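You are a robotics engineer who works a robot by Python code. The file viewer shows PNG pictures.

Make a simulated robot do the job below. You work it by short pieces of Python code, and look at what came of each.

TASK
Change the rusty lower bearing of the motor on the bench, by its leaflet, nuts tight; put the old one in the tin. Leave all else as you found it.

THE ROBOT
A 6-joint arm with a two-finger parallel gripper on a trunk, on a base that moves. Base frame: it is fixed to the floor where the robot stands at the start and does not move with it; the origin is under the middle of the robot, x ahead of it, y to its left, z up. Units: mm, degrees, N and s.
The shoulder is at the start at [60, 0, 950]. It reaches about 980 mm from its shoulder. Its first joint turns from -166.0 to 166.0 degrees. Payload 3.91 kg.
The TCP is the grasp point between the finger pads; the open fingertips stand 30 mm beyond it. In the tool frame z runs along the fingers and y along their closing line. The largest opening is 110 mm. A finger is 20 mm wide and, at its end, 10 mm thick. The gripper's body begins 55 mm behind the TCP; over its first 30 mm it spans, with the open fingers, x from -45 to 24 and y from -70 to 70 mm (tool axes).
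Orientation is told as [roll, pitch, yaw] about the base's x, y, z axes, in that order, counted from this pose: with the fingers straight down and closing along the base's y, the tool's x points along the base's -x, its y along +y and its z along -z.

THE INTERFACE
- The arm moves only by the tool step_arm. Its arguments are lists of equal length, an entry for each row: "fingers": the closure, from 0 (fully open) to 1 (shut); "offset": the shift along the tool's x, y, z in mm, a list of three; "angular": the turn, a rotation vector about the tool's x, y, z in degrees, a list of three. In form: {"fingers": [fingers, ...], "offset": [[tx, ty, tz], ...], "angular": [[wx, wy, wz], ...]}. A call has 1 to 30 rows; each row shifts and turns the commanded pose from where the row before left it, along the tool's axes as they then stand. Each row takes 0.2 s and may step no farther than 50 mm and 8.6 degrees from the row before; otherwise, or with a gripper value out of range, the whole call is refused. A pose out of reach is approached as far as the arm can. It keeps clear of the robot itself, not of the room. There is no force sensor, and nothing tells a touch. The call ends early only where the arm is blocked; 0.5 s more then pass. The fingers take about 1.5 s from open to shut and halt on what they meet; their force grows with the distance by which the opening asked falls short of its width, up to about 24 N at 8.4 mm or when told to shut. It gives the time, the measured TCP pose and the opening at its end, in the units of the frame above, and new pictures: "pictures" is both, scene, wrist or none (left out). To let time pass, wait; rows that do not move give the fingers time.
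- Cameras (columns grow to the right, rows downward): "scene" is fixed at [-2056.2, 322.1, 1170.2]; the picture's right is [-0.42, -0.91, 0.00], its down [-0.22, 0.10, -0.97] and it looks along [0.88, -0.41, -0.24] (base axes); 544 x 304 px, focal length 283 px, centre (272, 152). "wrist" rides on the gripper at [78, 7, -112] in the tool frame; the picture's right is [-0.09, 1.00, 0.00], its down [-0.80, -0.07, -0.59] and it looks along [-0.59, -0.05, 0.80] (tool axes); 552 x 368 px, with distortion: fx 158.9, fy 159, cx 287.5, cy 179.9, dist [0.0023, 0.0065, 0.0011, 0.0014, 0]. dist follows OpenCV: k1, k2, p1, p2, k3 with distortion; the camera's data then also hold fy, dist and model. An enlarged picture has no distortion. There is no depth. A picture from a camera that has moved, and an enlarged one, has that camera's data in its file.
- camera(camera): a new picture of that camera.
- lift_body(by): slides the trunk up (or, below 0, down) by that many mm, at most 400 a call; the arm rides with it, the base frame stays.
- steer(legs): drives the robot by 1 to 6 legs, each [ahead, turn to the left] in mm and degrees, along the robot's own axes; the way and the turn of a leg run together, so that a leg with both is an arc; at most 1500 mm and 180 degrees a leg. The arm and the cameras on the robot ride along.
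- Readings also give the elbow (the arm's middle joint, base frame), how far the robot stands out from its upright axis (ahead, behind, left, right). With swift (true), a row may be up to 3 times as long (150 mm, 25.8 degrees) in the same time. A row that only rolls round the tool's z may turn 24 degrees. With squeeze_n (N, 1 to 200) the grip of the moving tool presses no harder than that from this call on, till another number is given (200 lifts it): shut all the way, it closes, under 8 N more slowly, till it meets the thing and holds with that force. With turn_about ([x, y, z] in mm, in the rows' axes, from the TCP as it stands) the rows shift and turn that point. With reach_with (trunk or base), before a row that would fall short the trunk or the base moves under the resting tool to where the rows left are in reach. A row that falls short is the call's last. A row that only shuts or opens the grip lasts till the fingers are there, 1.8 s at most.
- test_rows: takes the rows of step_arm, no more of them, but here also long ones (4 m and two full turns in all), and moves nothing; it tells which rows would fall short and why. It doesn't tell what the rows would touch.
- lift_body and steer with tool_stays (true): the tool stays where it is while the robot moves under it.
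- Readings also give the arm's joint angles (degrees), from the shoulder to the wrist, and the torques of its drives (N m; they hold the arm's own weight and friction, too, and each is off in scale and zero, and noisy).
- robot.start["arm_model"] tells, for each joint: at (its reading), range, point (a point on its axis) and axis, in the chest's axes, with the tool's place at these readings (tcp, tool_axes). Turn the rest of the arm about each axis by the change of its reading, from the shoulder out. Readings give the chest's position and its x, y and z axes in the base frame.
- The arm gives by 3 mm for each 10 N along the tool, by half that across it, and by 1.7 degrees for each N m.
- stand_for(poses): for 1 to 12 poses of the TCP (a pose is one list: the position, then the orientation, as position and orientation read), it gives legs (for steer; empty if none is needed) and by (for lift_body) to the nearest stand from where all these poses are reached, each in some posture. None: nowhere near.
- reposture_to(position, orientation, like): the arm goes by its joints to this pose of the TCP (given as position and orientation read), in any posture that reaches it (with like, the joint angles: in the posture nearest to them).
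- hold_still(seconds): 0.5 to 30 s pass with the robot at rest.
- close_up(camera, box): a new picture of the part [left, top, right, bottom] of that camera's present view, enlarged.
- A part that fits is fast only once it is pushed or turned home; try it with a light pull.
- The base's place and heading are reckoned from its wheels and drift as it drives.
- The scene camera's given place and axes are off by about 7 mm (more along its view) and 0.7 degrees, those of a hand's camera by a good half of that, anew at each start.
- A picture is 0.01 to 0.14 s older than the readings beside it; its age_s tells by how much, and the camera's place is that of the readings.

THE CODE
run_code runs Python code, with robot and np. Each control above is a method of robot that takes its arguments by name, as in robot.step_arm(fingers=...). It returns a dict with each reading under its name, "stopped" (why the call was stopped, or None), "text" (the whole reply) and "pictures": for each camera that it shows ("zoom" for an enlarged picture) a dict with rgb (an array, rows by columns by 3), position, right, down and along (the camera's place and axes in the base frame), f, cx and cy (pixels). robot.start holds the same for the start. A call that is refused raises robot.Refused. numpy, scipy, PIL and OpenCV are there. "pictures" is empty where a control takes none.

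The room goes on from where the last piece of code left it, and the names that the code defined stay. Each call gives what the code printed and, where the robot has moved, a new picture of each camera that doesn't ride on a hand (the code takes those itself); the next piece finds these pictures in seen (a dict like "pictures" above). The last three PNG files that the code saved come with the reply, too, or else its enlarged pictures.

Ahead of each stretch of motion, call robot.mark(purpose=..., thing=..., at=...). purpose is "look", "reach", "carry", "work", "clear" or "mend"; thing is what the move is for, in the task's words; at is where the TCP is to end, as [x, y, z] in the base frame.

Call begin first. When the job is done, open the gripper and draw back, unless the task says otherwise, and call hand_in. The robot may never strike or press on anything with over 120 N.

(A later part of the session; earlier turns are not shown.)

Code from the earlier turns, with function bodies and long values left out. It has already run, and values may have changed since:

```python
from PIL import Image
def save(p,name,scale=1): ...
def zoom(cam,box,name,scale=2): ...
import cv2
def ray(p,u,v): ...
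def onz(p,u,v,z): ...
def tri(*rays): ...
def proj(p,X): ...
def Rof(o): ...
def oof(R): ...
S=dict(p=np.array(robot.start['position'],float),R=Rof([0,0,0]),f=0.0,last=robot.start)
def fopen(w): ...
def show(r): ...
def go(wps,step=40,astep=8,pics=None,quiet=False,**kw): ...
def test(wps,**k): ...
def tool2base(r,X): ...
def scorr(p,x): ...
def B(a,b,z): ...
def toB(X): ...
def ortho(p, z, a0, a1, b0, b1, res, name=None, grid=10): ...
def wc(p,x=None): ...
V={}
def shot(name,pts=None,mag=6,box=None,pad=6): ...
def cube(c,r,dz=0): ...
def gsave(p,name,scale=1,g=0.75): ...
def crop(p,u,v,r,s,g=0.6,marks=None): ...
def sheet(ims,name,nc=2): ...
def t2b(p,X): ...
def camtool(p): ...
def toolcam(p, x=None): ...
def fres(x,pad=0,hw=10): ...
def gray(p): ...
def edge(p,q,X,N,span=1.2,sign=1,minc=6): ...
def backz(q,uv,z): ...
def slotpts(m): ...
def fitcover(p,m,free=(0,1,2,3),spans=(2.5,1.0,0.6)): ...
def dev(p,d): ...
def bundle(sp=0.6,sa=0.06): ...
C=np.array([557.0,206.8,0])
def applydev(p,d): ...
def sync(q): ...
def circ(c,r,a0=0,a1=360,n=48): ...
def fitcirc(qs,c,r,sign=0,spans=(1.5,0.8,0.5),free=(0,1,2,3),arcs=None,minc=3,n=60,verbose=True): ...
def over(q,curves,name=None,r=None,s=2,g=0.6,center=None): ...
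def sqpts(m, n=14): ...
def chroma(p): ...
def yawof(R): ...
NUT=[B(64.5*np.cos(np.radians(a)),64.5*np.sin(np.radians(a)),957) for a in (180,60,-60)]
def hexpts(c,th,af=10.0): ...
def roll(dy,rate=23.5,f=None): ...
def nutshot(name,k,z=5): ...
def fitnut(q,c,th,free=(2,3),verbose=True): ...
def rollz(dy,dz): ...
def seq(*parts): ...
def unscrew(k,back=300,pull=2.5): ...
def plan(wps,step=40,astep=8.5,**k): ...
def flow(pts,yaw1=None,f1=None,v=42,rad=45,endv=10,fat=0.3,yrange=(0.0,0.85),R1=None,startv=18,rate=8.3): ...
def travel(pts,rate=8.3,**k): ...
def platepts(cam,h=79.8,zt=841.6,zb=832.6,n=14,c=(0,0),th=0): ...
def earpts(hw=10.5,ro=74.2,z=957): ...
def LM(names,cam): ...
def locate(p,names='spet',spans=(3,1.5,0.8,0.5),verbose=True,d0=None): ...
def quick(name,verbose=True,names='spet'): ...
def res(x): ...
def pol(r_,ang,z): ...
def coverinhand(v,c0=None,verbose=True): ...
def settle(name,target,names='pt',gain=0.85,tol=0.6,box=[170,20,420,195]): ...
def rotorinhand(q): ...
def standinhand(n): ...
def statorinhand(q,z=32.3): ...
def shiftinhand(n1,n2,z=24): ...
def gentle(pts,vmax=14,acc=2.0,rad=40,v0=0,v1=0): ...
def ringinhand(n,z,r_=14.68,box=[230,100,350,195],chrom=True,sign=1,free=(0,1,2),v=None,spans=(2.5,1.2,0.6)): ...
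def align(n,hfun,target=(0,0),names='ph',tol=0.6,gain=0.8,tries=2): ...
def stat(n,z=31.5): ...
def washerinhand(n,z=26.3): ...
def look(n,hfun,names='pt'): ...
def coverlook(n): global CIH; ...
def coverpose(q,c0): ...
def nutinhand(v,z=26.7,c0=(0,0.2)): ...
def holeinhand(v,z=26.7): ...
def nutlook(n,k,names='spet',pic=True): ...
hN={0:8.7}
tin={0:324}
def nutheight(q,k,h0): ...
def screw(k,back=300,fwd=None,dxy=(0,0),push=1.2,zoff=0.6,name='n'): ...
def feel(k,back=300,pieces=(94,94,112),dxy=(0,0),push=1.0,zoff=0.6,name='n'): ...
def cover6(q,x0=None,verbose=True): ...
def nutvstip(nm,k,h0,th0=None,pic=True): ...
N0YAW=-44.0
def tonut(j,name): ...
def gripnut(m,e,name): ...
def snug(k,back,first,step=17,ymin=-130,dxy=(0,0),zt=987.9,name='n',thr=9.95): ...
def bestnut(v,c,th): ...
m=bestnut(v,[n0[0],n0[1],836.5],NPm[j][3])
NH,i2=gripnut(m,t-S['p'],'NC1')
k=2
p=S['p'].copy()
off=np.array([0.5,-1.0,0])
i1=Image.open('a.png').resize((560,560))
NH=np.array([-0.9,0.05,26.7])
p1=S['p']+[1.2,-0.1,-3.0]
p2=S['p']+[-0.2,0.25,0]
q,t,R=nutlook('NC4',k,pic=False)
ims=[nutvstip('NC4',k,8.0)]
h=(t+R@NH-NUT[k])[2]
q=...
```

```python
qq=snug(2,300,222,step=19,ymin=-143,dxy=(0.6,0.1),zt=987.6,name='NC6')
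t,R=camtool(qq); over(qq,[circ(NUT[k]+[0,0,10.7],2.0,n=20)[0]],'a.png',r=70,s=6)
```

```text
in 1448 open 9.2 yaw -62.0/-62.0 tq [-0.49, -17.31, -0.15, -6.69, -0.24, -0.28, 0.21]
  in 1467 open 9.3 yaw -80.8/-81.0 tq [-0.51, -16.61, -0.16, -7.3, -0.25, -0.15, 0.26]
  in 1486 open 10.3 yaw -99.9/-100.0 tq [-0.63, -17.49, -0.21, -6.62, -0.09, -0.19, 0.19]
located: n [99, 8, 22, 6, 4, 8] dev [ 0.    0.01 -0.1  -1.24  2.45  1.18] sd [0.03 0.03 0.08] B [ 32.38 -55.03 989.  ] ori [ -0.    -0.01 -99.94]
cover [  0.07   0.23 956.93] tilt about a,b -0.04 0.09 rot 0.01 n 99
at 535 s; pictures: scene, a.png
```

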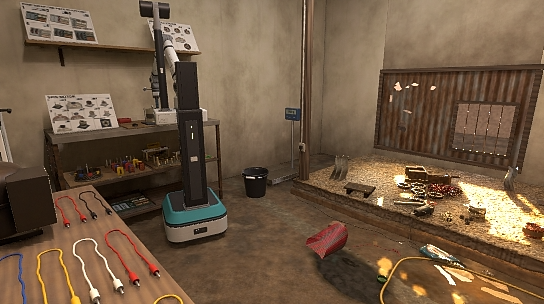

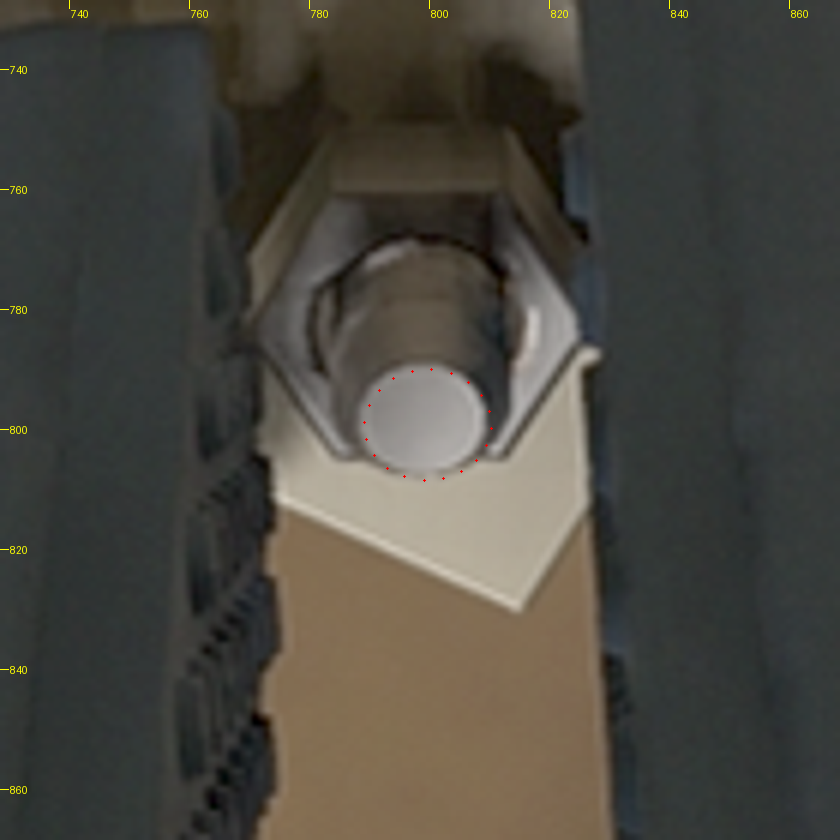

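```python
k=0; p=S['p'].copy()
robot.mark(purpose='reach',thing='nut 1 of 3',at=[float(NUT[0][0]),float(NUT[0][1]),988.5])
go([(None,None,fopen(20))],quiet=True)
off=np.array([0.6,-1.0,0])
r=travel([[p[0],p[1],1026],NUT[0]+off+[0,0,69],NUT[0]+off+[0,0,42]],yaw1=N0YAW,yrange=(0.15,0.8),v=30,rad=18,endv=6,startv=8)
v=shot('ND0',box=[170,20,420,195]); q=locate(v,'spet'); t,R=camtool(q); print('tcp-stud',t-NUT[0],'true-cmd',t-S['p'])
over(q,[hexpts(NUT[0]+[0,0,4.8],S['yaw']+90,9.8)[0],circ(NUT[0]+[0,0,10.7],2.0,n=20)[0]],'a.png',r=90,s=5,g=0.5)
```

```text
t 538.2 pos [495.5, 187.2, 999.1] ori [0.3, 0.1, -44.0] open 20.0 stopped None | err [-0.55  0.68  0.1 ] 
  q [-31.2, 16.7, 0.0, 134.8, 0.3, 28.3, 74.8] tq [-0.72, -13.84, 0.13, -6.12, -0.09, -0.07, 0.12]
located: n [66, 30, 9, 4, 5, 0] dev [-0.02  0.09 -0.09  0.17  2.02  0.6 ] sd [0.05 0.04 0.08] B [-63.78   0.15 999.68] ori [  0.13  -0.03 -44.1 ]
tcp-stud [ 0.64  0.35 42.68] true-cmd [0.04 1.35 0.68]
at 538 s; pictures: scene, a.png
```

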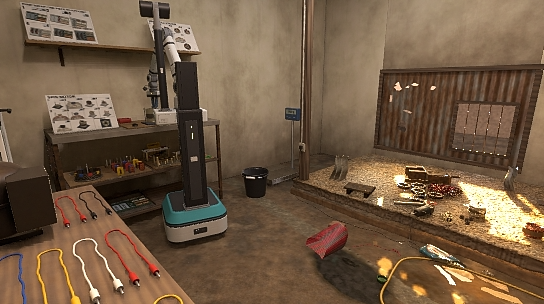

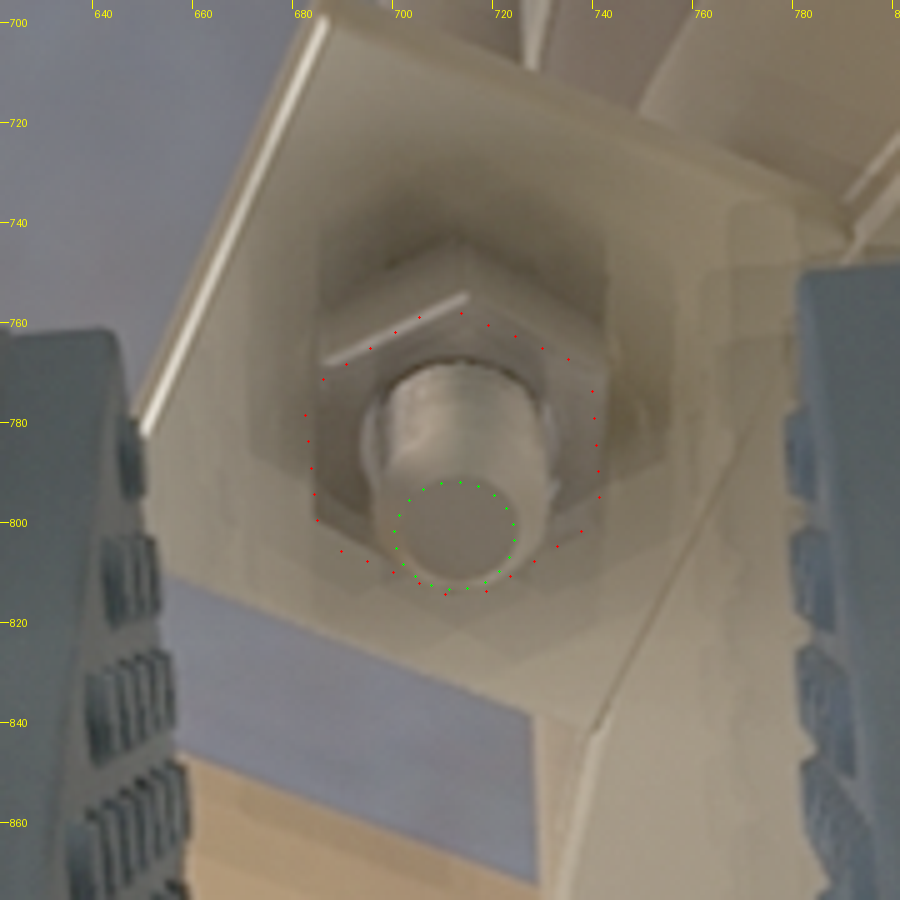

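```python
tg=S['p']+[-0.1,-0.1,0]; tg[2]=987.9
r=go(seq(lambda:gentle([tg],vmax=5,acc=2.5),[(None,None,1.0)]))
robot.mark(purpose='work',thing='nut 1 of 3',at=[float(NUT[0][0]),float(NUT[0][1]),988.4])
qq=snug(0,0,23,step=16,ymin=-138,name='ND1')
t,R=camtool(qq); over(qq,[circ(NUT[0]+[0,0,10.7],2.0,n=20)[0]],'a.png',r=70,s=6)
```

```text
t 540.0 pos [496.6, 186.8, 988.3] ori [0.1, 0.1, -44.1] open 9.6 stopped None | err [0.65 0.38 0.4 ] 
  q [-31.1, 18.3, 0.0, 135.1, 0.3, 26.4, 74.8] tq [-0.75, -13.5, 0.14, -6.18, -0.24, 0.05, 0.1]
  in 1462 open 9.3 yaw -66.8/-67.0 tq [-0.74, -15.13, 0.06, -6.77, -0.09, -0.37, 0.21]
  in 1478 open 10.3 yaw -82.9/-83.0 tq [-0.58, -15.5, 0.0, -7.04, -0.06, -0.39, 0.15]
located: n [99, 25, 11, 7, 7, 3] dev [-0.09 -0.04 -0.07  0.08  1.03  1.18] sd [0.03 0.04 0.06] B [-64.67  -0.58 988.7 ] ori [ -0.11  -0.1  -83.14]
cover [  0.12   0.21 956.93] tilt about a,b -0.07 -0.01 rot 0.00 n 99
at 541 s; pictures: scene, a.png
```

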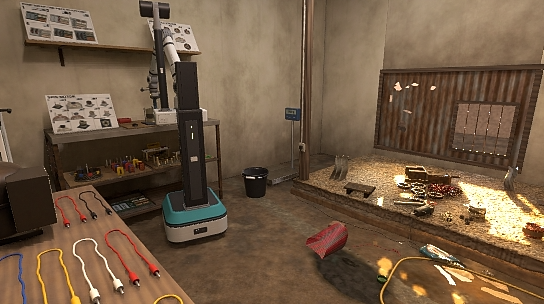

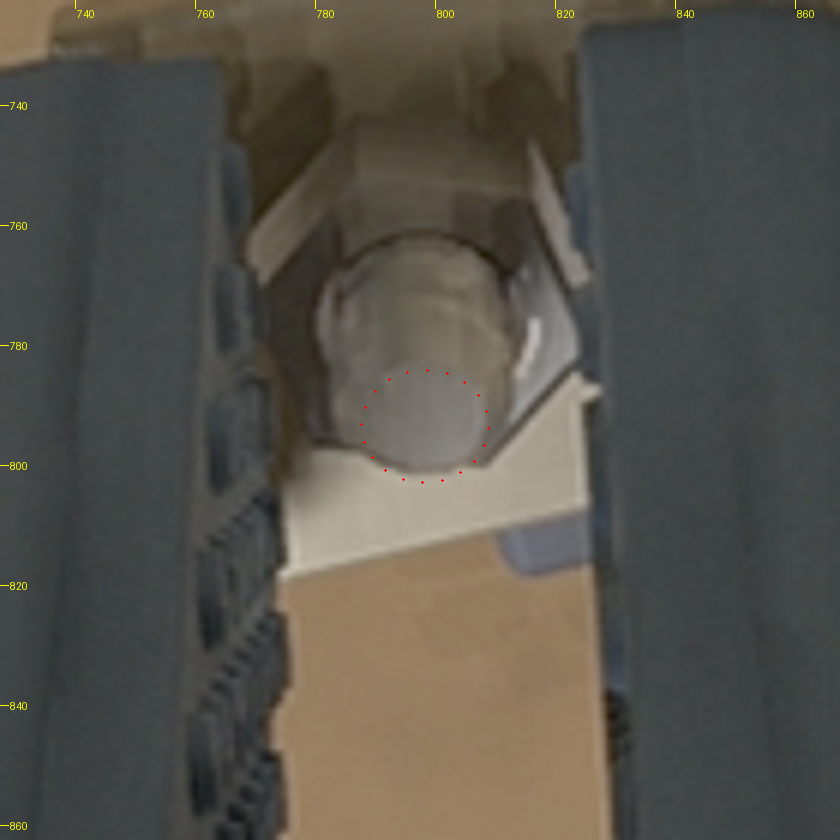

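```python
fs=['w0.png','w1.png','w2.png','z1.png','z2.png','z3.png','c1.png','c2.png','c3.png']
ims=[Image.open(f).convert('RGB') for f in fs]; print([i.size for i in ims])
sheet([i.resize((600,400)) for i in ims],'a.png',3)
p=zoom('scene',[40,88,125,136],'b.png',3)
```

```text
[(1104, 736), (960, 525), (756, 558), (1088, 608), (1088, 608), (1104, 744), (1760, 880), (600, 600), (900, 900)]
at 541 s; pictures: a.png, b.png
```

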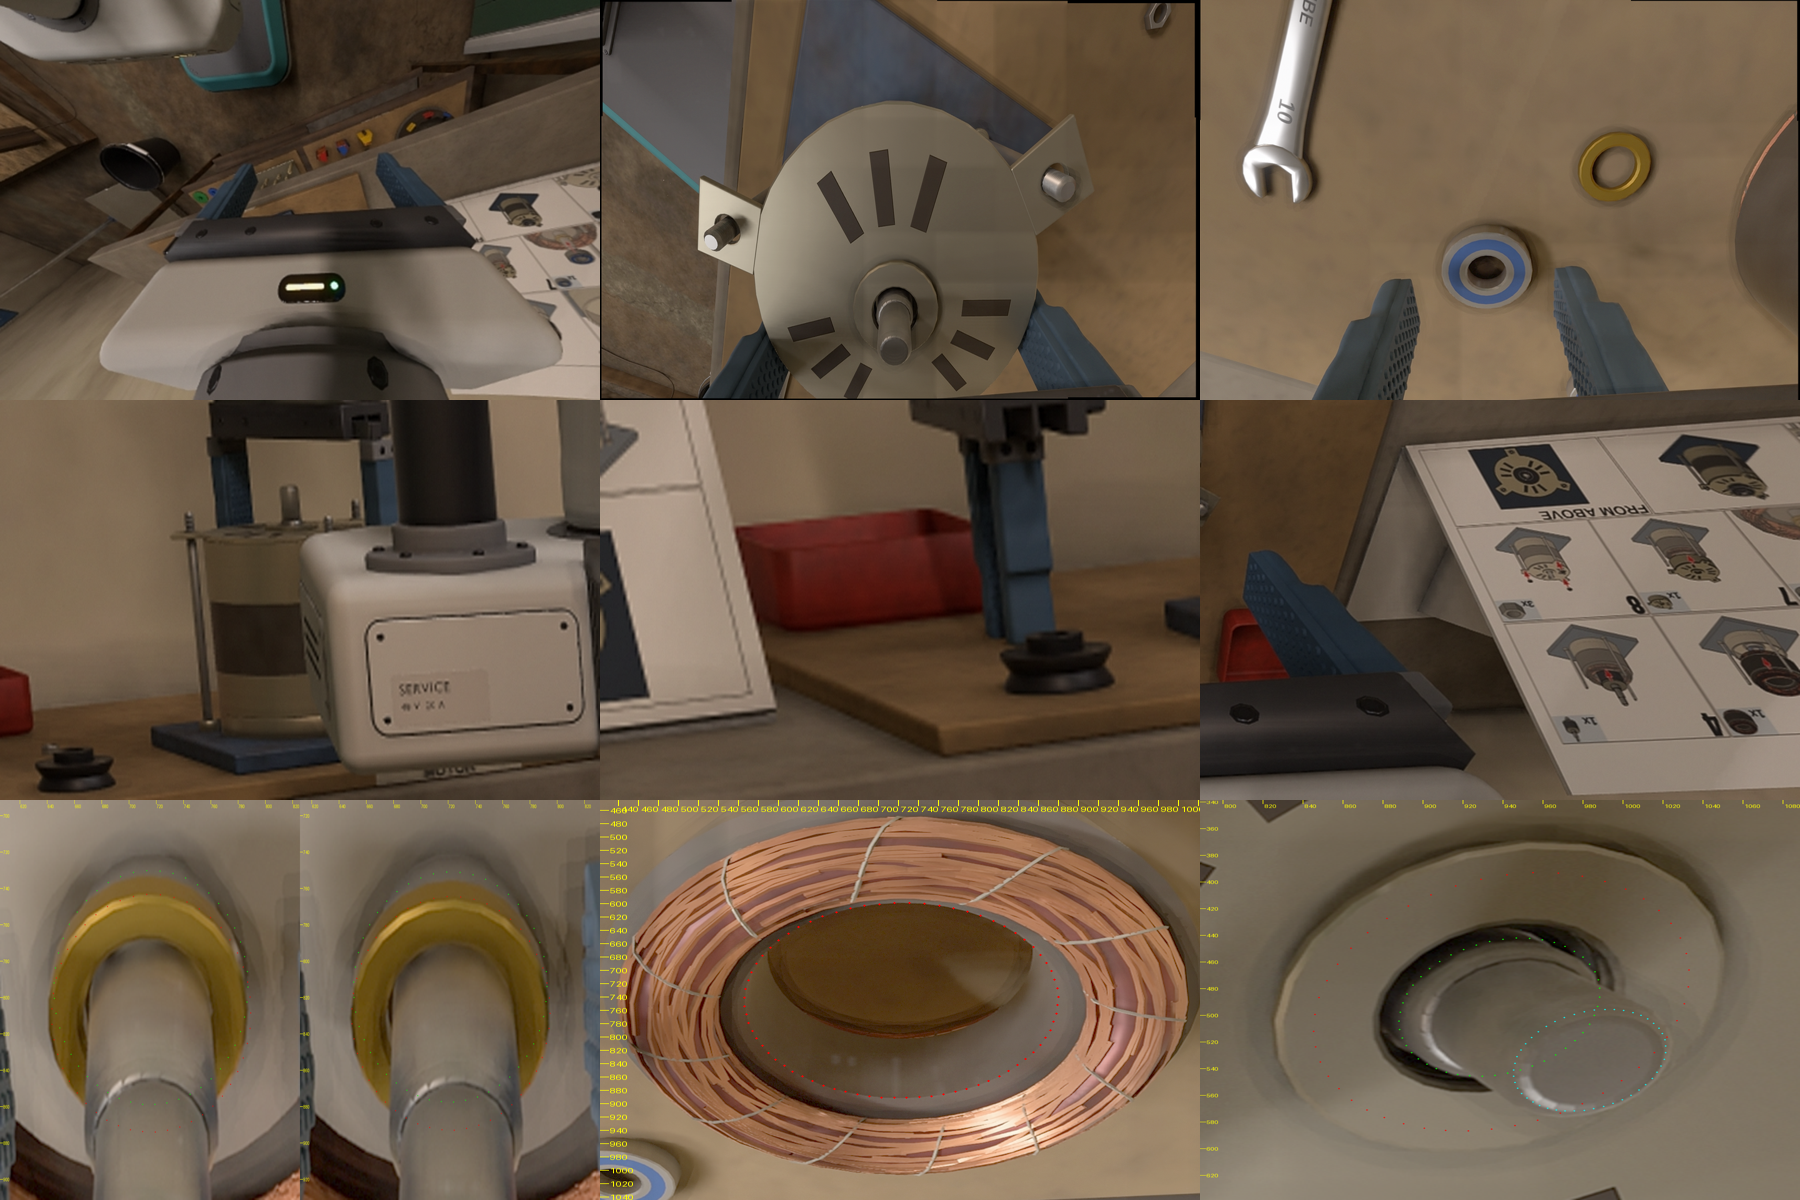

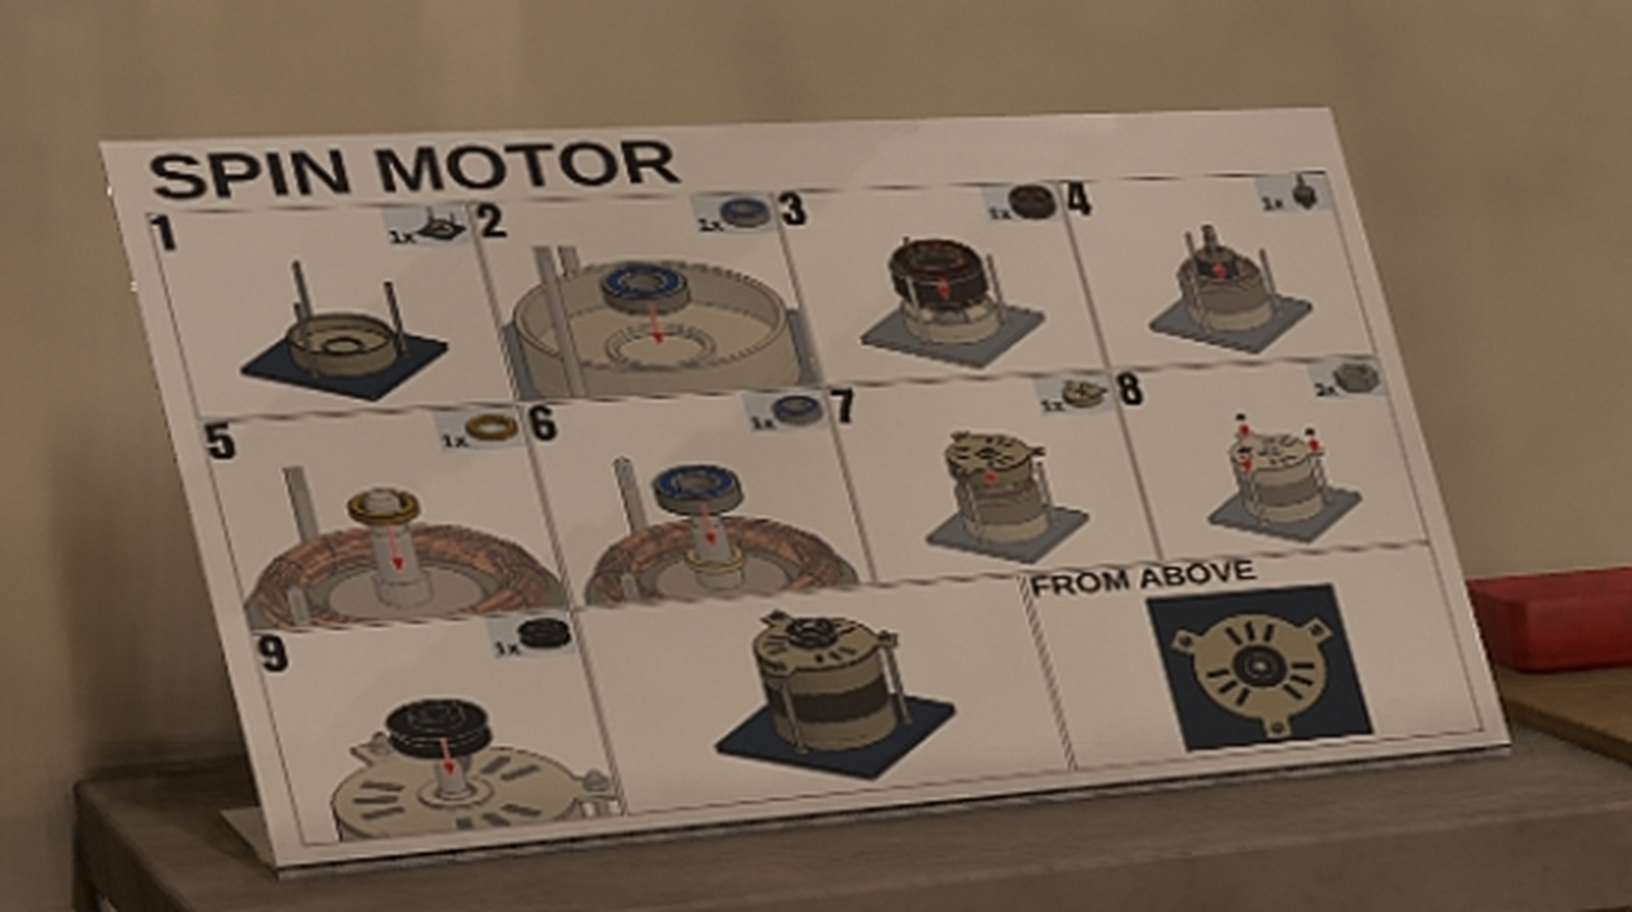

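```python
PU=np.array([462.4,353.2,845.5]); p=S['p'].copy()
robot.mark(purpose='clear',thing='nut 1 of 3',at=[float(p[0]),float(p[1]),1020.0])
go([(None,None,fopen(20))],quiet=True)
robot.mark(purpose='reach',thing='pulley',at=[462.4,353.2,862.0])
r=travel([[p[0],p[1],1025],[PU[0],PU[1]-0.8,1025],[PU[0],PU[1]-0.8,890]],yaw1=-42,f1=fopen(60),fat=0.15,yrange=(0.08,0.55),rad=45,startv=10)
v=shot('PU0',box=[215,70,365,195]); t,R=camtool(v)
m=fitcirc([v],PU,23,0,spans=(3,1.5,0.8,0.5),free=(0,1)); m2=fitcirc([v],np.r_[m[:2],851.6],11.9,0,spans=(1.5,0.8,0.5),free=(0,1,2))
print('in tool',R.T@(m[:3]-t),'t-cmd',t-S['p'])
over(v,[circ(m[:3],23)[0],circ(m2[:3],11.9)[0]],'a.png',s=3,g=0.5)
```

```text
t 544.9 pos [461.2, 353.3, 891.8] ori [-0.1, 0.3, -42.3] open 60.0 stopped None | err [-1.2  0.9  1.8] 
  q [-52.1, 38.8, 0.0, 120.1, 0.8, 21.3, 93.6] tq [-0.59, -20.69, 0.21, -5.49, -0.11, -0.13, 0.08]
circle [463.51 353.99 845.5   23.  ] B [-45.22 168.41 845.5 ] inl 37 / 59
circle [463.95 353.49 850.8   11.9 ] B [-44.95 167.8  850.8 ] inl 53 / 58
in tool [-1.02  1.92 44.47] t-cmd [-0.75  0.78 -0.03]
at 545 s; pictures: scene, a.png
```

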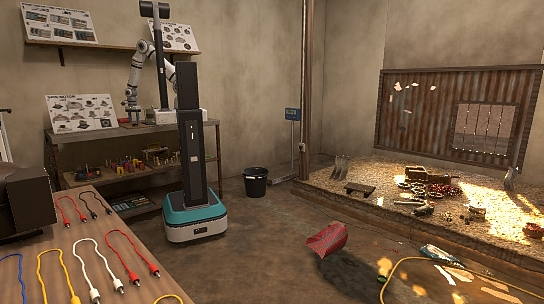

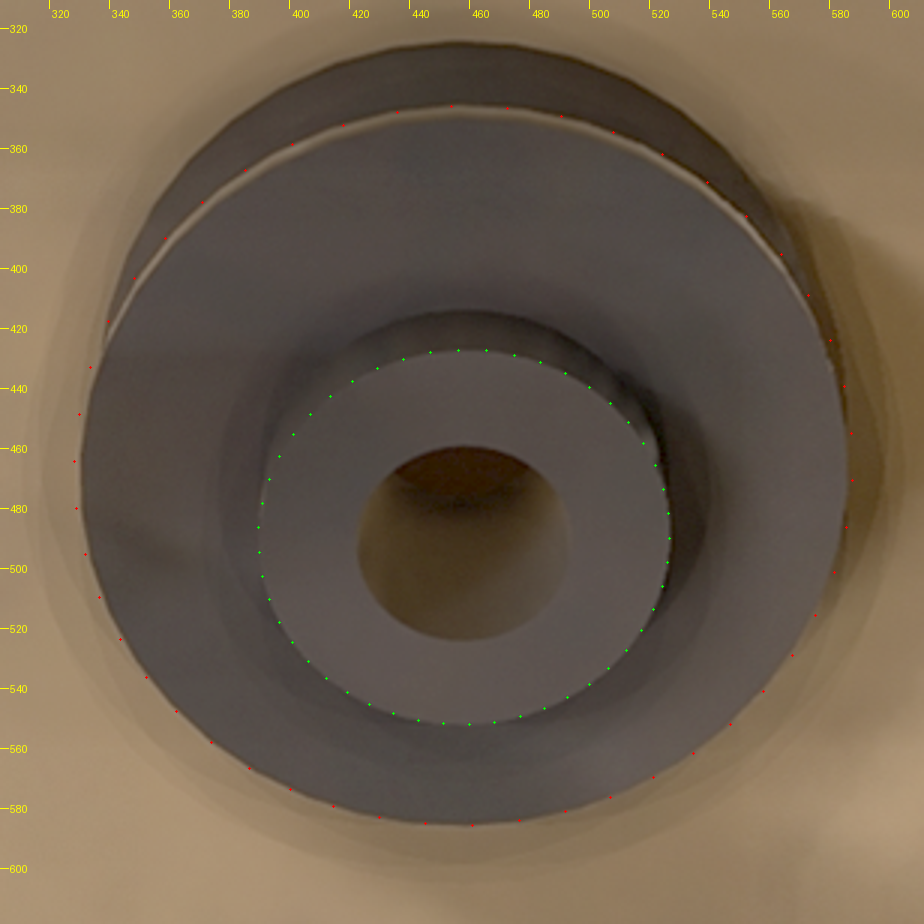

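```python
e=t-S['p']; tg=np.array([m2[0]-0.6*e[0],m2[1]-0.6*e[1],862.8])
r=go(seq(lambda:gentle([tg],vmax=10,acc=3.0),[(None,None,None)],[(None,None,1.0)]))
def pulleyinhand(v,h0,free=(0,1,2)):
    raw=v.get('raw',v); t,R=camtool(raw)
    m=fitcirc([raw],t+R@np.array(h0),11.9,0,spans=(2,1.2,0.6,0.4),free=free,minc=2,verbose=False); return R.T@(m[:3]-t),m
v=shot('PU1',box=[215,70,365,195]); t,R=camtool(v)
PH,mm=pulleyinhand(v,[0,0,t[2]-850.8]); print('hub top in hand',PH,'t-cmd',t-S['p'])
mb=fitcirc([v],mm[:3],6.2,0,spans=(0.8,0.5),free=(0,1,3),minc=2)
over(v,[circ(mm[:3]-[0,0,6.1],23)[0],circ(mm[:3],11.9)[0],circ(mb[:3],mb[3])[0]],'a.png',s=3,g=0.5)
```

```text
t 547.5 pos [462.8, 355.6, 864.2] ori [-0.1, 0.3, -42.3] open 45.2 stopped None | err [-1.6   2.58  1.4 ] 
  q [-51.9, 42.5, 0.0, 119.0, 0.9, 18.5, 93.4] tq [-0.56, -20.27, -0.13, -4.89, -0.14, -0.13, 0.1]
hub top in hand [-0.56  0.   12.98] t-cmd [0.64 1.71 0.94]
circle [465.4  354.36 850.76   6.2 ] B [-43.31 168.2  850.76] inl 44 / 53
at 548 s; pictures: scene, a.png
```

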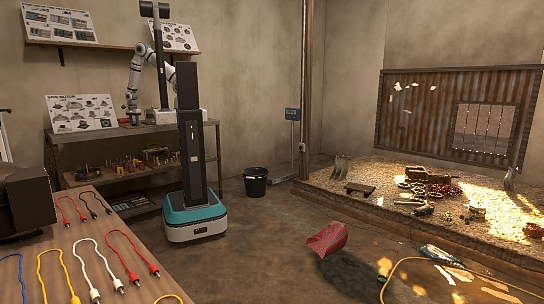

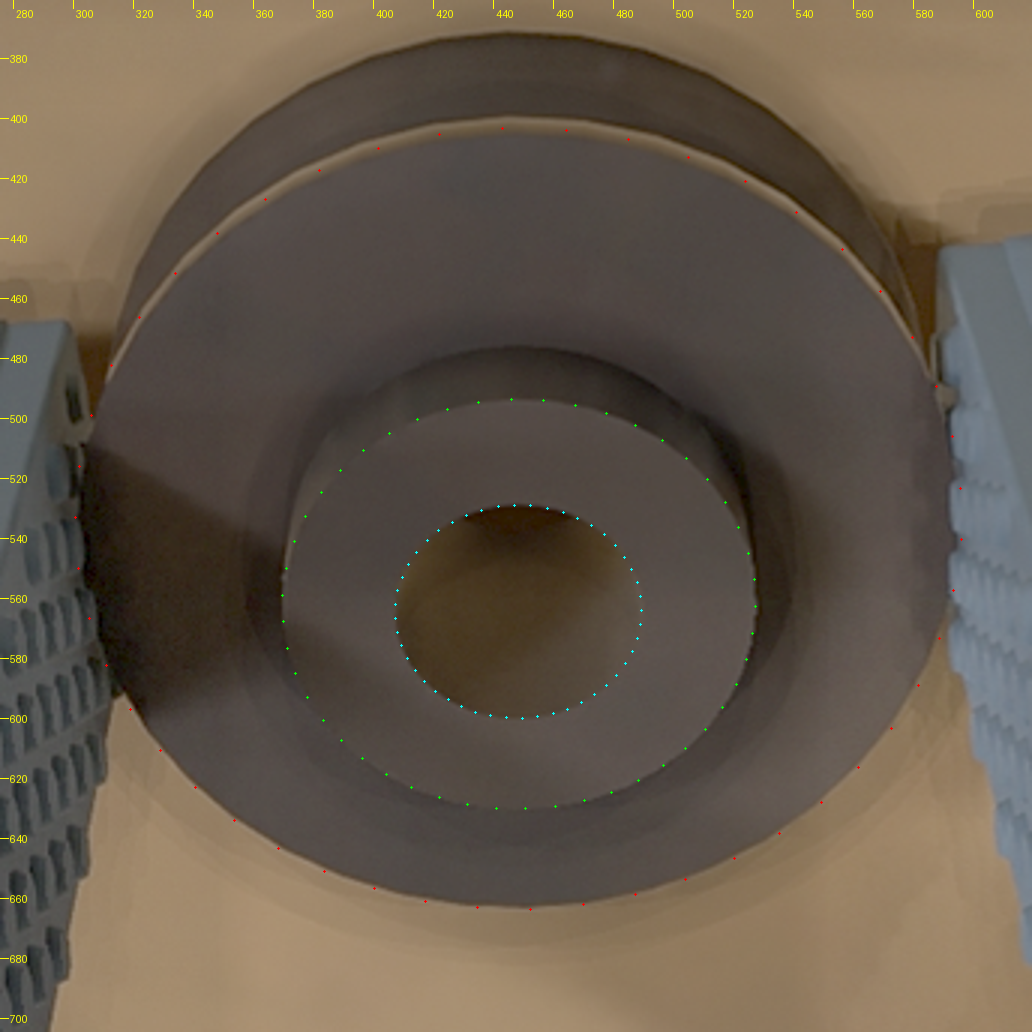

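```python
qs=[locate(V[n_],'spet',verbose=False) for n_ in('ND1','NC6')]
sh=fitcirc(qs,[C[0],C[1],981.9],4.7,0,spans=(1.0,0.6,0.4),free=(0,1,2,3),minc=2)
qC=locate(V['C'],'s',verbose=False); tC,RC=camtool(qC); hC,_=pulleyinhand(qC,[0,0,11]); print('as found hub top',toB(tC+RC@hC))
ims=[over(qq,[circ(sh[:3],sh[3],n=30)[0]],r=70,s=4) for qq in qs]
SH=np.r_[sh[:2],981.9]
assert np.linalg.norm(SH[:2]-np.array(C[:2]))<1.5
robot.mark(purpose='carry',thing='pulley',at=[float(SH[0]),float(SH[1]),995.0])
p=S['p'].copy(); aim=SH-S['R']@np.array([PH[0],PH[1],0])+[0.5,-1.0,0]
r=travel([[p[0],p[1],1042],[aim[0],aim[1],1042],[aim[0],aim[1],1021]],v=38,rad=50,endv=5,startv=10)
def pulleylook(n,names='pt'):
    global PH
    v=shot(n,box=[170,20,420,195]); q=locate(v,names,verbose=False); t,R=camtool(q); PH,_=pulleyinhand(v,PH)
    X=t+R@PH; Xb=t+R@(PH+[0,0,19]); print('in hand',PH,'hub top z %.2f'%X[2],'bottom - shaft',Xb-SH,'true-cmd',t-S['p'],'sd',q['sd']); return q,X,Xb
q,X,Xb=pulleylook('PU2','spet')
ims.append(over(q,[circ(X,11.9)[0],circ(SH,5.75)[0]],r=140,s=2)); sheet(ims,'a.png',3)
```

```text
circle [557.3  207.12 981.6    4.32] B [  0.38   0.21 981.6 ] inl 84 / 113
as found hub top [  0.14   0.09 982.04]
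t 550.8 pos [556.5, 207.9, 1021.6] ori [0.1, -0.1, -42.2] open 45.2 stopped None | err [-0.88  1.41  0.6 ] 
  q [-29.5, 20.1, 0.0, 123.2, -0.2, 36.6, 71.8] tq [-0.35, -15.5, -0.09, -7.61, -0.05, -0.16, 0.08]
in hand [-0.31 -0.01 12.5 ] hub top z 1009.98 bottom - shaft [-1.2   1.04  9.08] true-cmd [-1.57  2.04  1.48] sd [0.05 0.05 0.07]
at 551 s; pictures: scene, a.png
```

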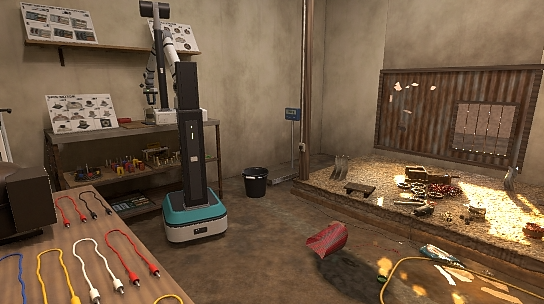

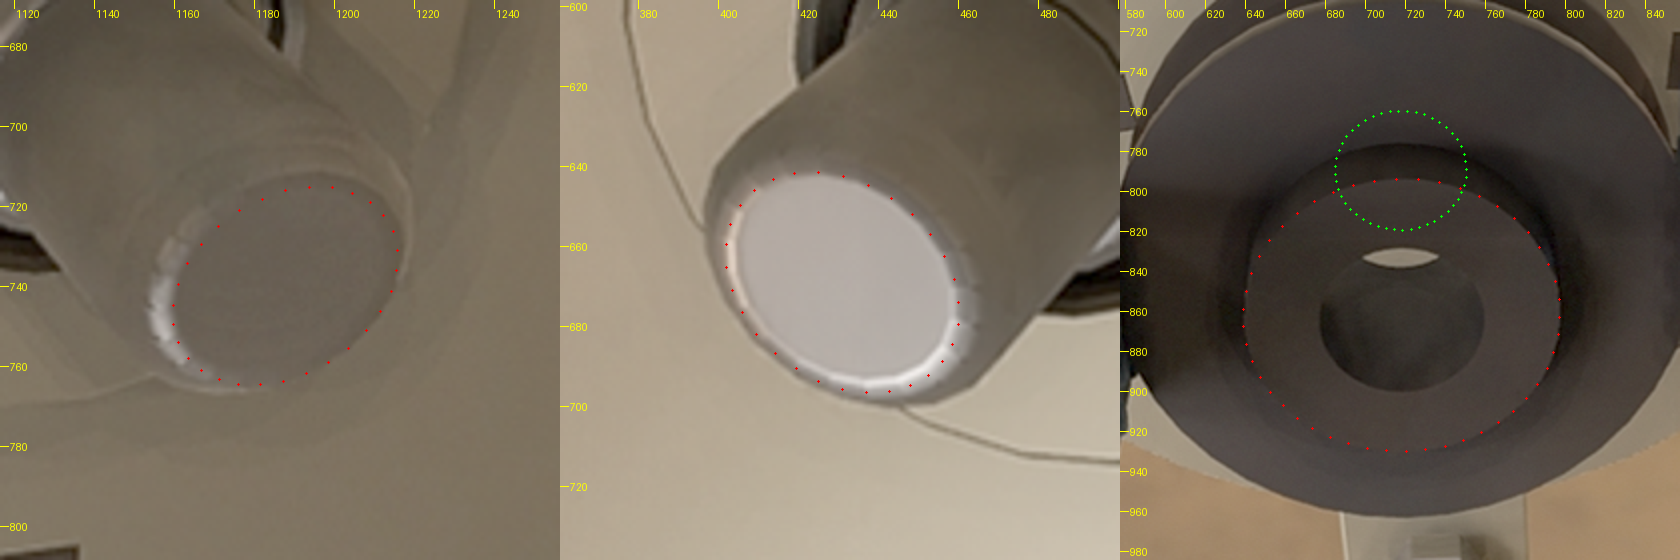

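```python
d=(SH-Xb)*[1,1,0]
p1=S['p']+0.75*d+[0,0,-5]; p2=p1+[0,0,-9.5]
r=go(gentle([p1,p2],vmax=3.5,acc=1.5,rad=1.5))
q,X,Xb=pulleylook('PU3','spet')
over(q,[circ(X,11.9)[0],circ(SH,4.3)[0]],'a.png',r=160,s=3,g=0.5)
```

```text
t 552.3 pos [556.0, 208.3, 1006.8] ori [0.1, -0.1, -42.2] open 45.2 stopped None | err [-2.29  2.59  0.3 ] 
  q [-29.3, 21.9, 0.0, 123.6, -0.2, 34.4, 71.6] tq [-0.79, -16.08, 0.12, -7.25, -0.1, -0.06, 0.04]
in hand [-0.3  -0.01 12.47] hub top z 994.89 bottom - shaft [ 0.36  0.11 -6.01] true-cmd [-0.91  1.85  0.85] sd [0.04 0.04 0.06]
at 552 s; pictures: scene, a.png
```

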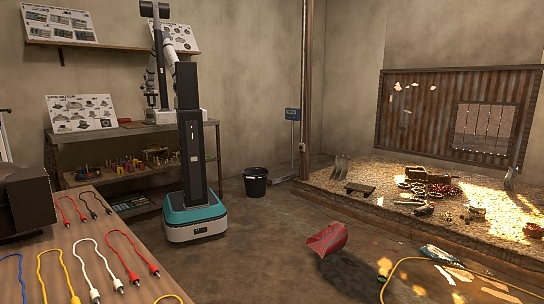

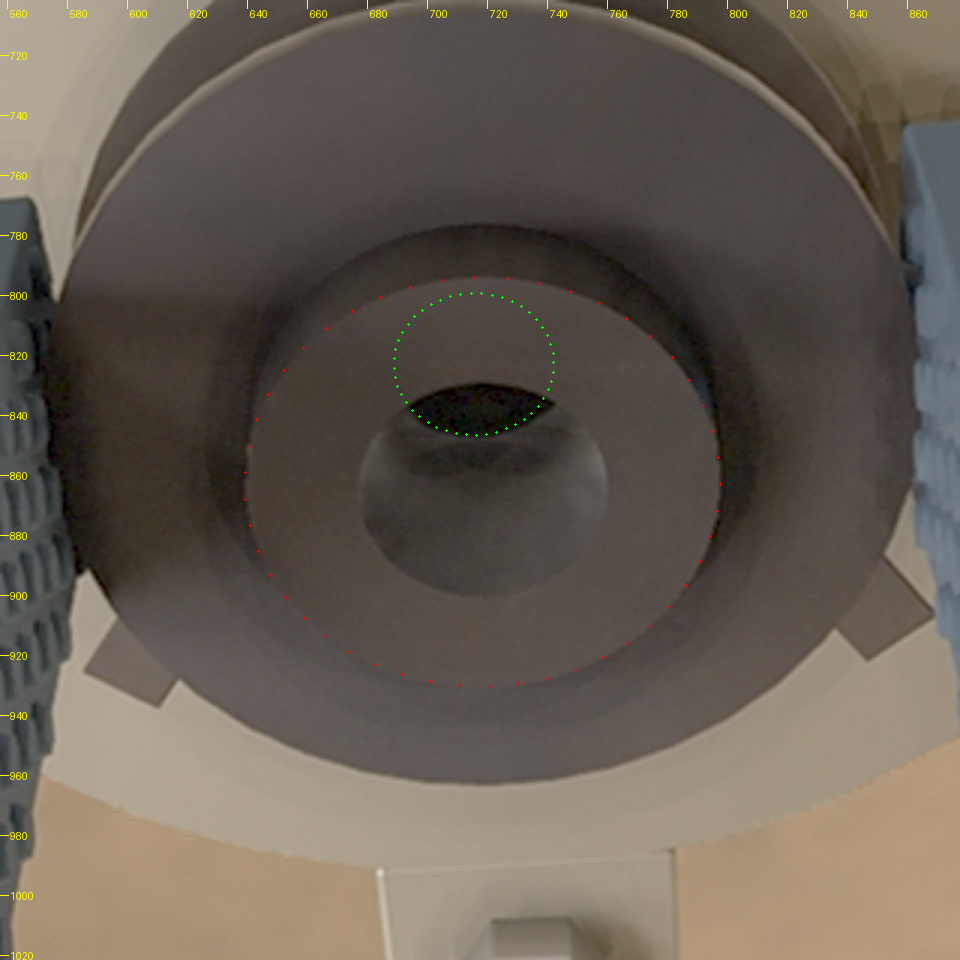

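```python
robot.mark(purpose='work',thing='pulley',at=[float(SH[0]),float(SH[1]),994.5])
p2=S['p']+[-0.2,-0.1,-16.8]
r=go(gentle([p2],vmax=4,acc=1.5)+[(None,None,None)])
q,X,Xb=pulleylook('PU4','spet')
i1=over(q,[circ(X,11.9)[0],circ(SH,4.3)[0]],r=160,s=2,g=0.5)
i2=over(qC,[circ(tC+RC@hC,11.9)[0]],r=160,s=2,g=0.5); sheet([i1,i2],'a.png',2)
```

```text
t 553.8 pos [556.2, 206.2, 994.0] ori [0.1, -0.1, -42.2] open 45.2 stopped None | err [-1.89  0.59  4.3 ] 
  q [-29.3, 23.6, 0.0, 123.8, -0.2, 32.6, 71.6] tq [-0.66, -9.61, -0.02, -4.07, -0.13, -0.4, 0.07]
in hand [-0.4  -0.   12.57] hub top z 982.41 bottom - shaft [ -0.18   0.22 -18.49] true-cmd [-1.29  2.11  5.27] sd [0.03 0.03 0.06]
at 554 s; pictures: scene, a.png
```

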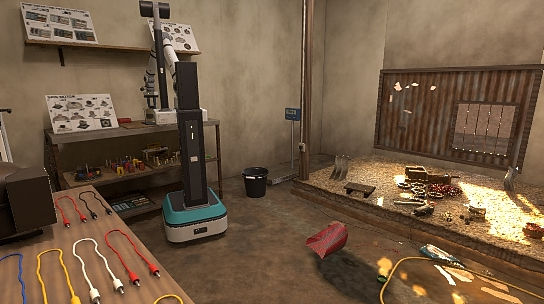

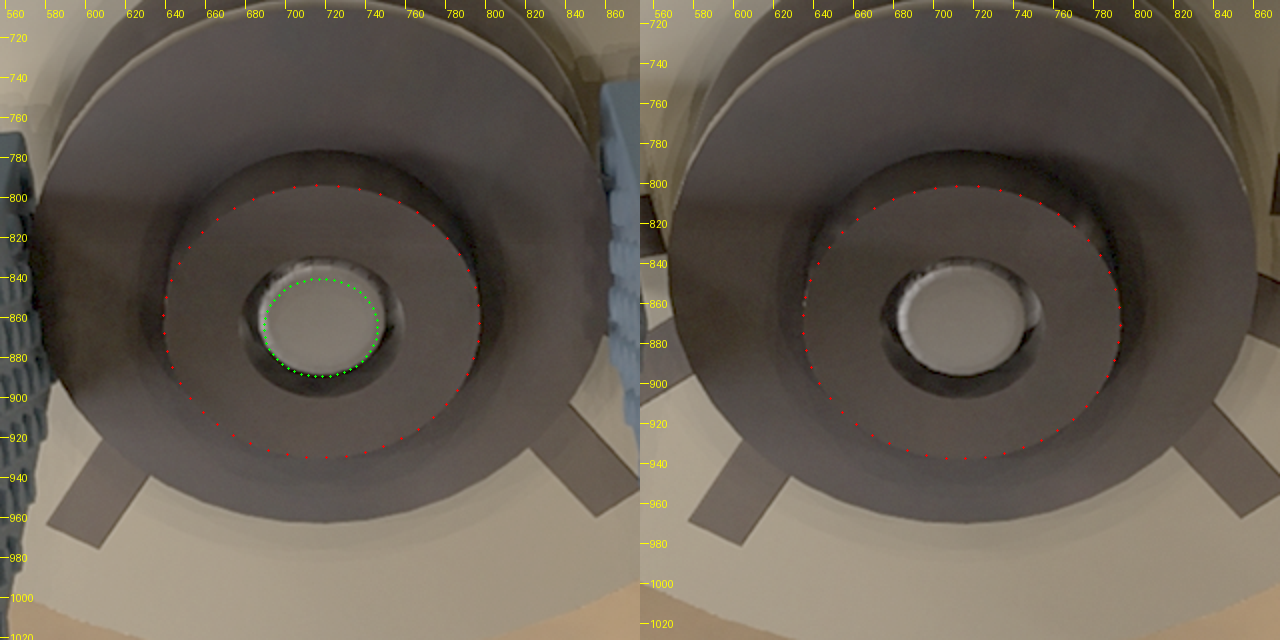

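```python
p2=S['p']+[0,0,6.6]
r=go(gentle([p2],vmax=3,acc=1.5)+[(None,None,None)])
q,X,Xb=pulleylook('PU5','spet')
over(q,[circ(X,11.9)[0],circ(SH,4.3)[0]],'a.png',r=160,s=2,g=0.5)
```

```text
t 554.9 pos [556.2, 206.4, 994.1] ori [0.0, -0.1, -42.2] open 45.2 stopped None | err [-1.89  0.79 -2.2 ] 
  q [-29.4, 23.3, 0.0, 124.0, -0.2, 32.7, 71.7] tq [-0.76, -19.09, 0.03, -8.82, -0.05, -0.05, 0.06]
in hand [-0.44  0.   12.66] hub top z 982.38 bottom - shaft [ -0.17   0.3  -18.52] true-cmd [-1.3   2.26 -1.27] sd [0.03 0.03 0.05]
at 555 s; pictures: scene, a.png
```

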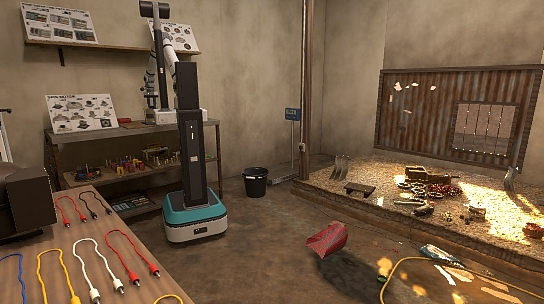

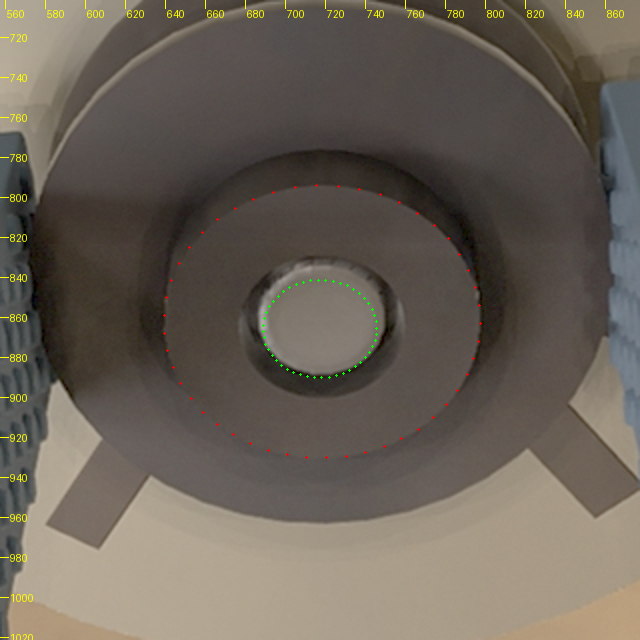

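```python
p=S['p'].copy()
robot.mark(purpose='clear',thing='pulley',at=[540.0,200.0,1160.0])
go([(p+[0,0,-2.0],None,None),(None,None,fopen(70))],quiet=True)
r=travel([[p[0],p[1],1070],[540,200,1160]],f1=0.0,fat=0.3,v=36,rad=40,startv=10)
v=shot('END',box=[110,0,500,200],mag=4); q=locate(v,'spet'); cover6(q)
gsave(q,'a.png')
tinc=B(241,167,840); u=proj(wc(q),np.array([tinc]))[0]; print(u)
u0=(u[0]-q['cx'])/4+287.5; v0=(u[1]-q['cy'])/4+179.9; print(u0,v0)
z=robot.close_up(camera='wrist',box=[int(u0-46),int(max(0,v0-31)),int(u0+46),int(max(0,v0-31)+61)])['pictures']['zoom']; gsave(z,'b.png',2)
z=zoom('scene',[100,85,190,135],'c.png',2)
```

```text
t 558.1 pos [538.8, 199.8, 1161.1] ori [0.1, -0.2, -42.2] open 109.9 stopped None | err [-1.2 -0.2  1.1] 
  q [-30.0, 5.1, 0.0, 117.6, -0.2, 57.2, 72.2] tq [-0.72, -11.55, -0.14, -9.21, -0.06, 0.04, 0.07]
located: n [97, 1, 21, 7, 6, 0] dev [ 0.03  0.07 -0.01 -1.48  1.35  0.1 ] sd [0.2  0.22 0.12] B [ -20.02    0.95 1159.72] ori [  0.09  -0.18 -42.31]
cover [  0.12   0.21 956.85] tilt about a,b 0.02 -0.02 rot 0.03 n 99
[1245.87  323.2 ]
421.4674024597763 80.7996789389632
at 558 s; pictures: scene, a.png, b.png, c.png
```

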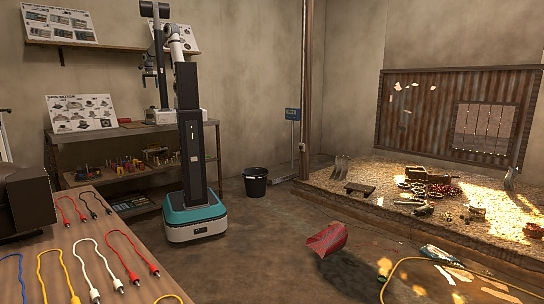

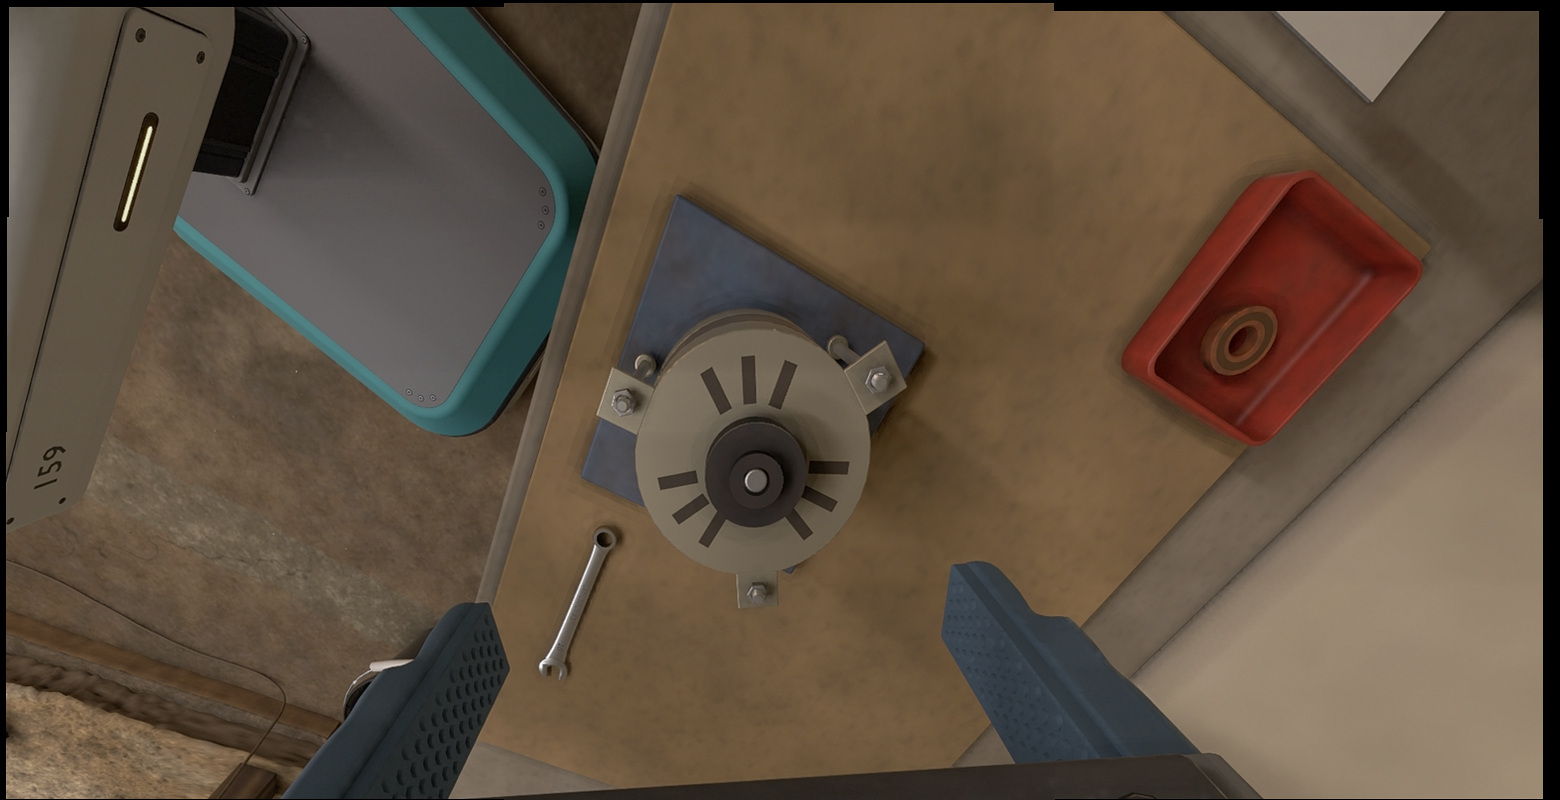

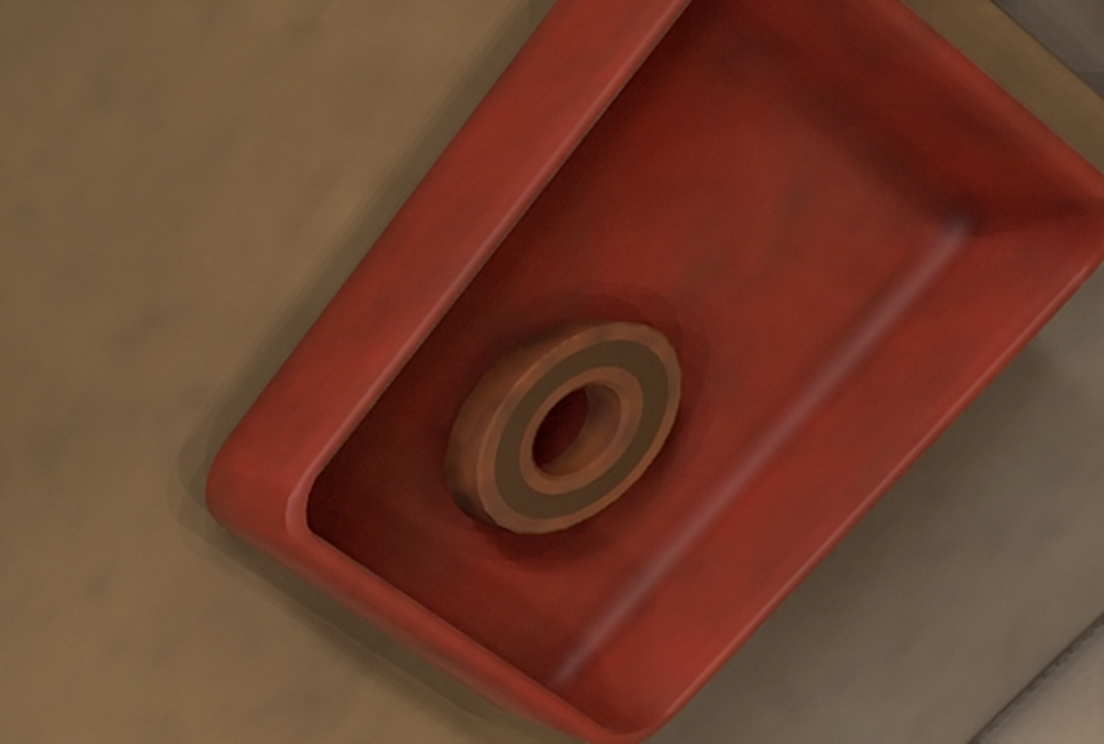

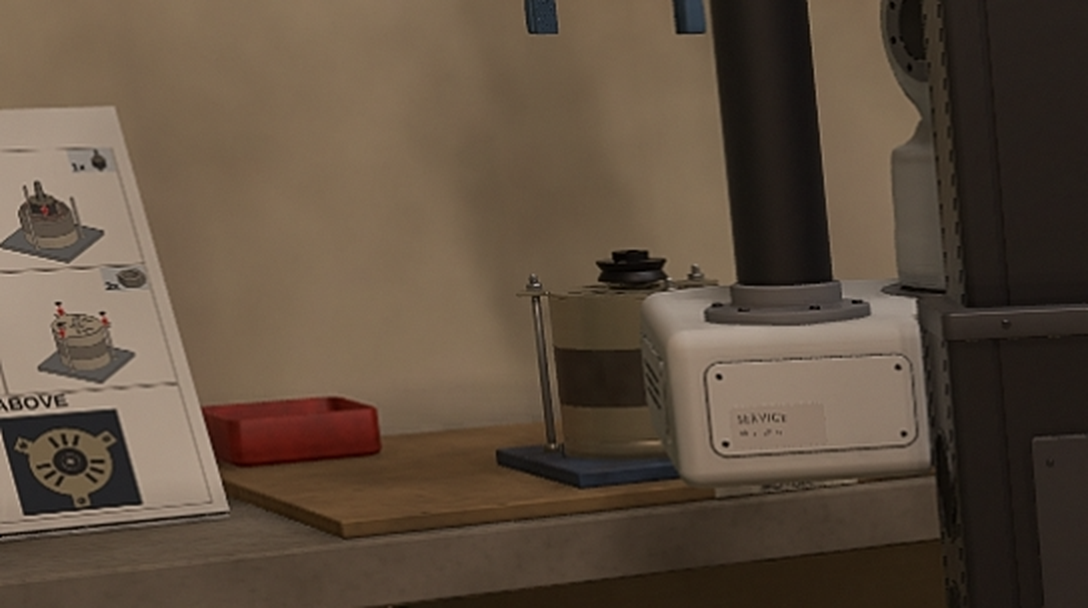

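```python
a=robot.start['pictures']['scene']['rgb']; b=robot.camera(camera='scene')['pictures']['scene']['rgb']
df=np.clip(np.abs(cv2.GaussianBlur(a,(3,3),0).astype(int)-cv2.GaussianBlur(b,(3,3),0).astype(int))*4,0,255).astype(np.uint8)
sheet([Image.fromarray(x).resize((816,456),Image.LANCZOS) for x in (a,b,df)],'a.png',2)
hh=fitcirc([q],[SH[0],SH[1],982.1],11.9,0,spans=(1.2,0.7),free=(0,1),minc=2)
```

```text
circle [557.39 207.24 982.1   11.9 ] B [  0.51   0.3  982.1 ] inl 58 / 60
at 558 s; pictures: a.png
```

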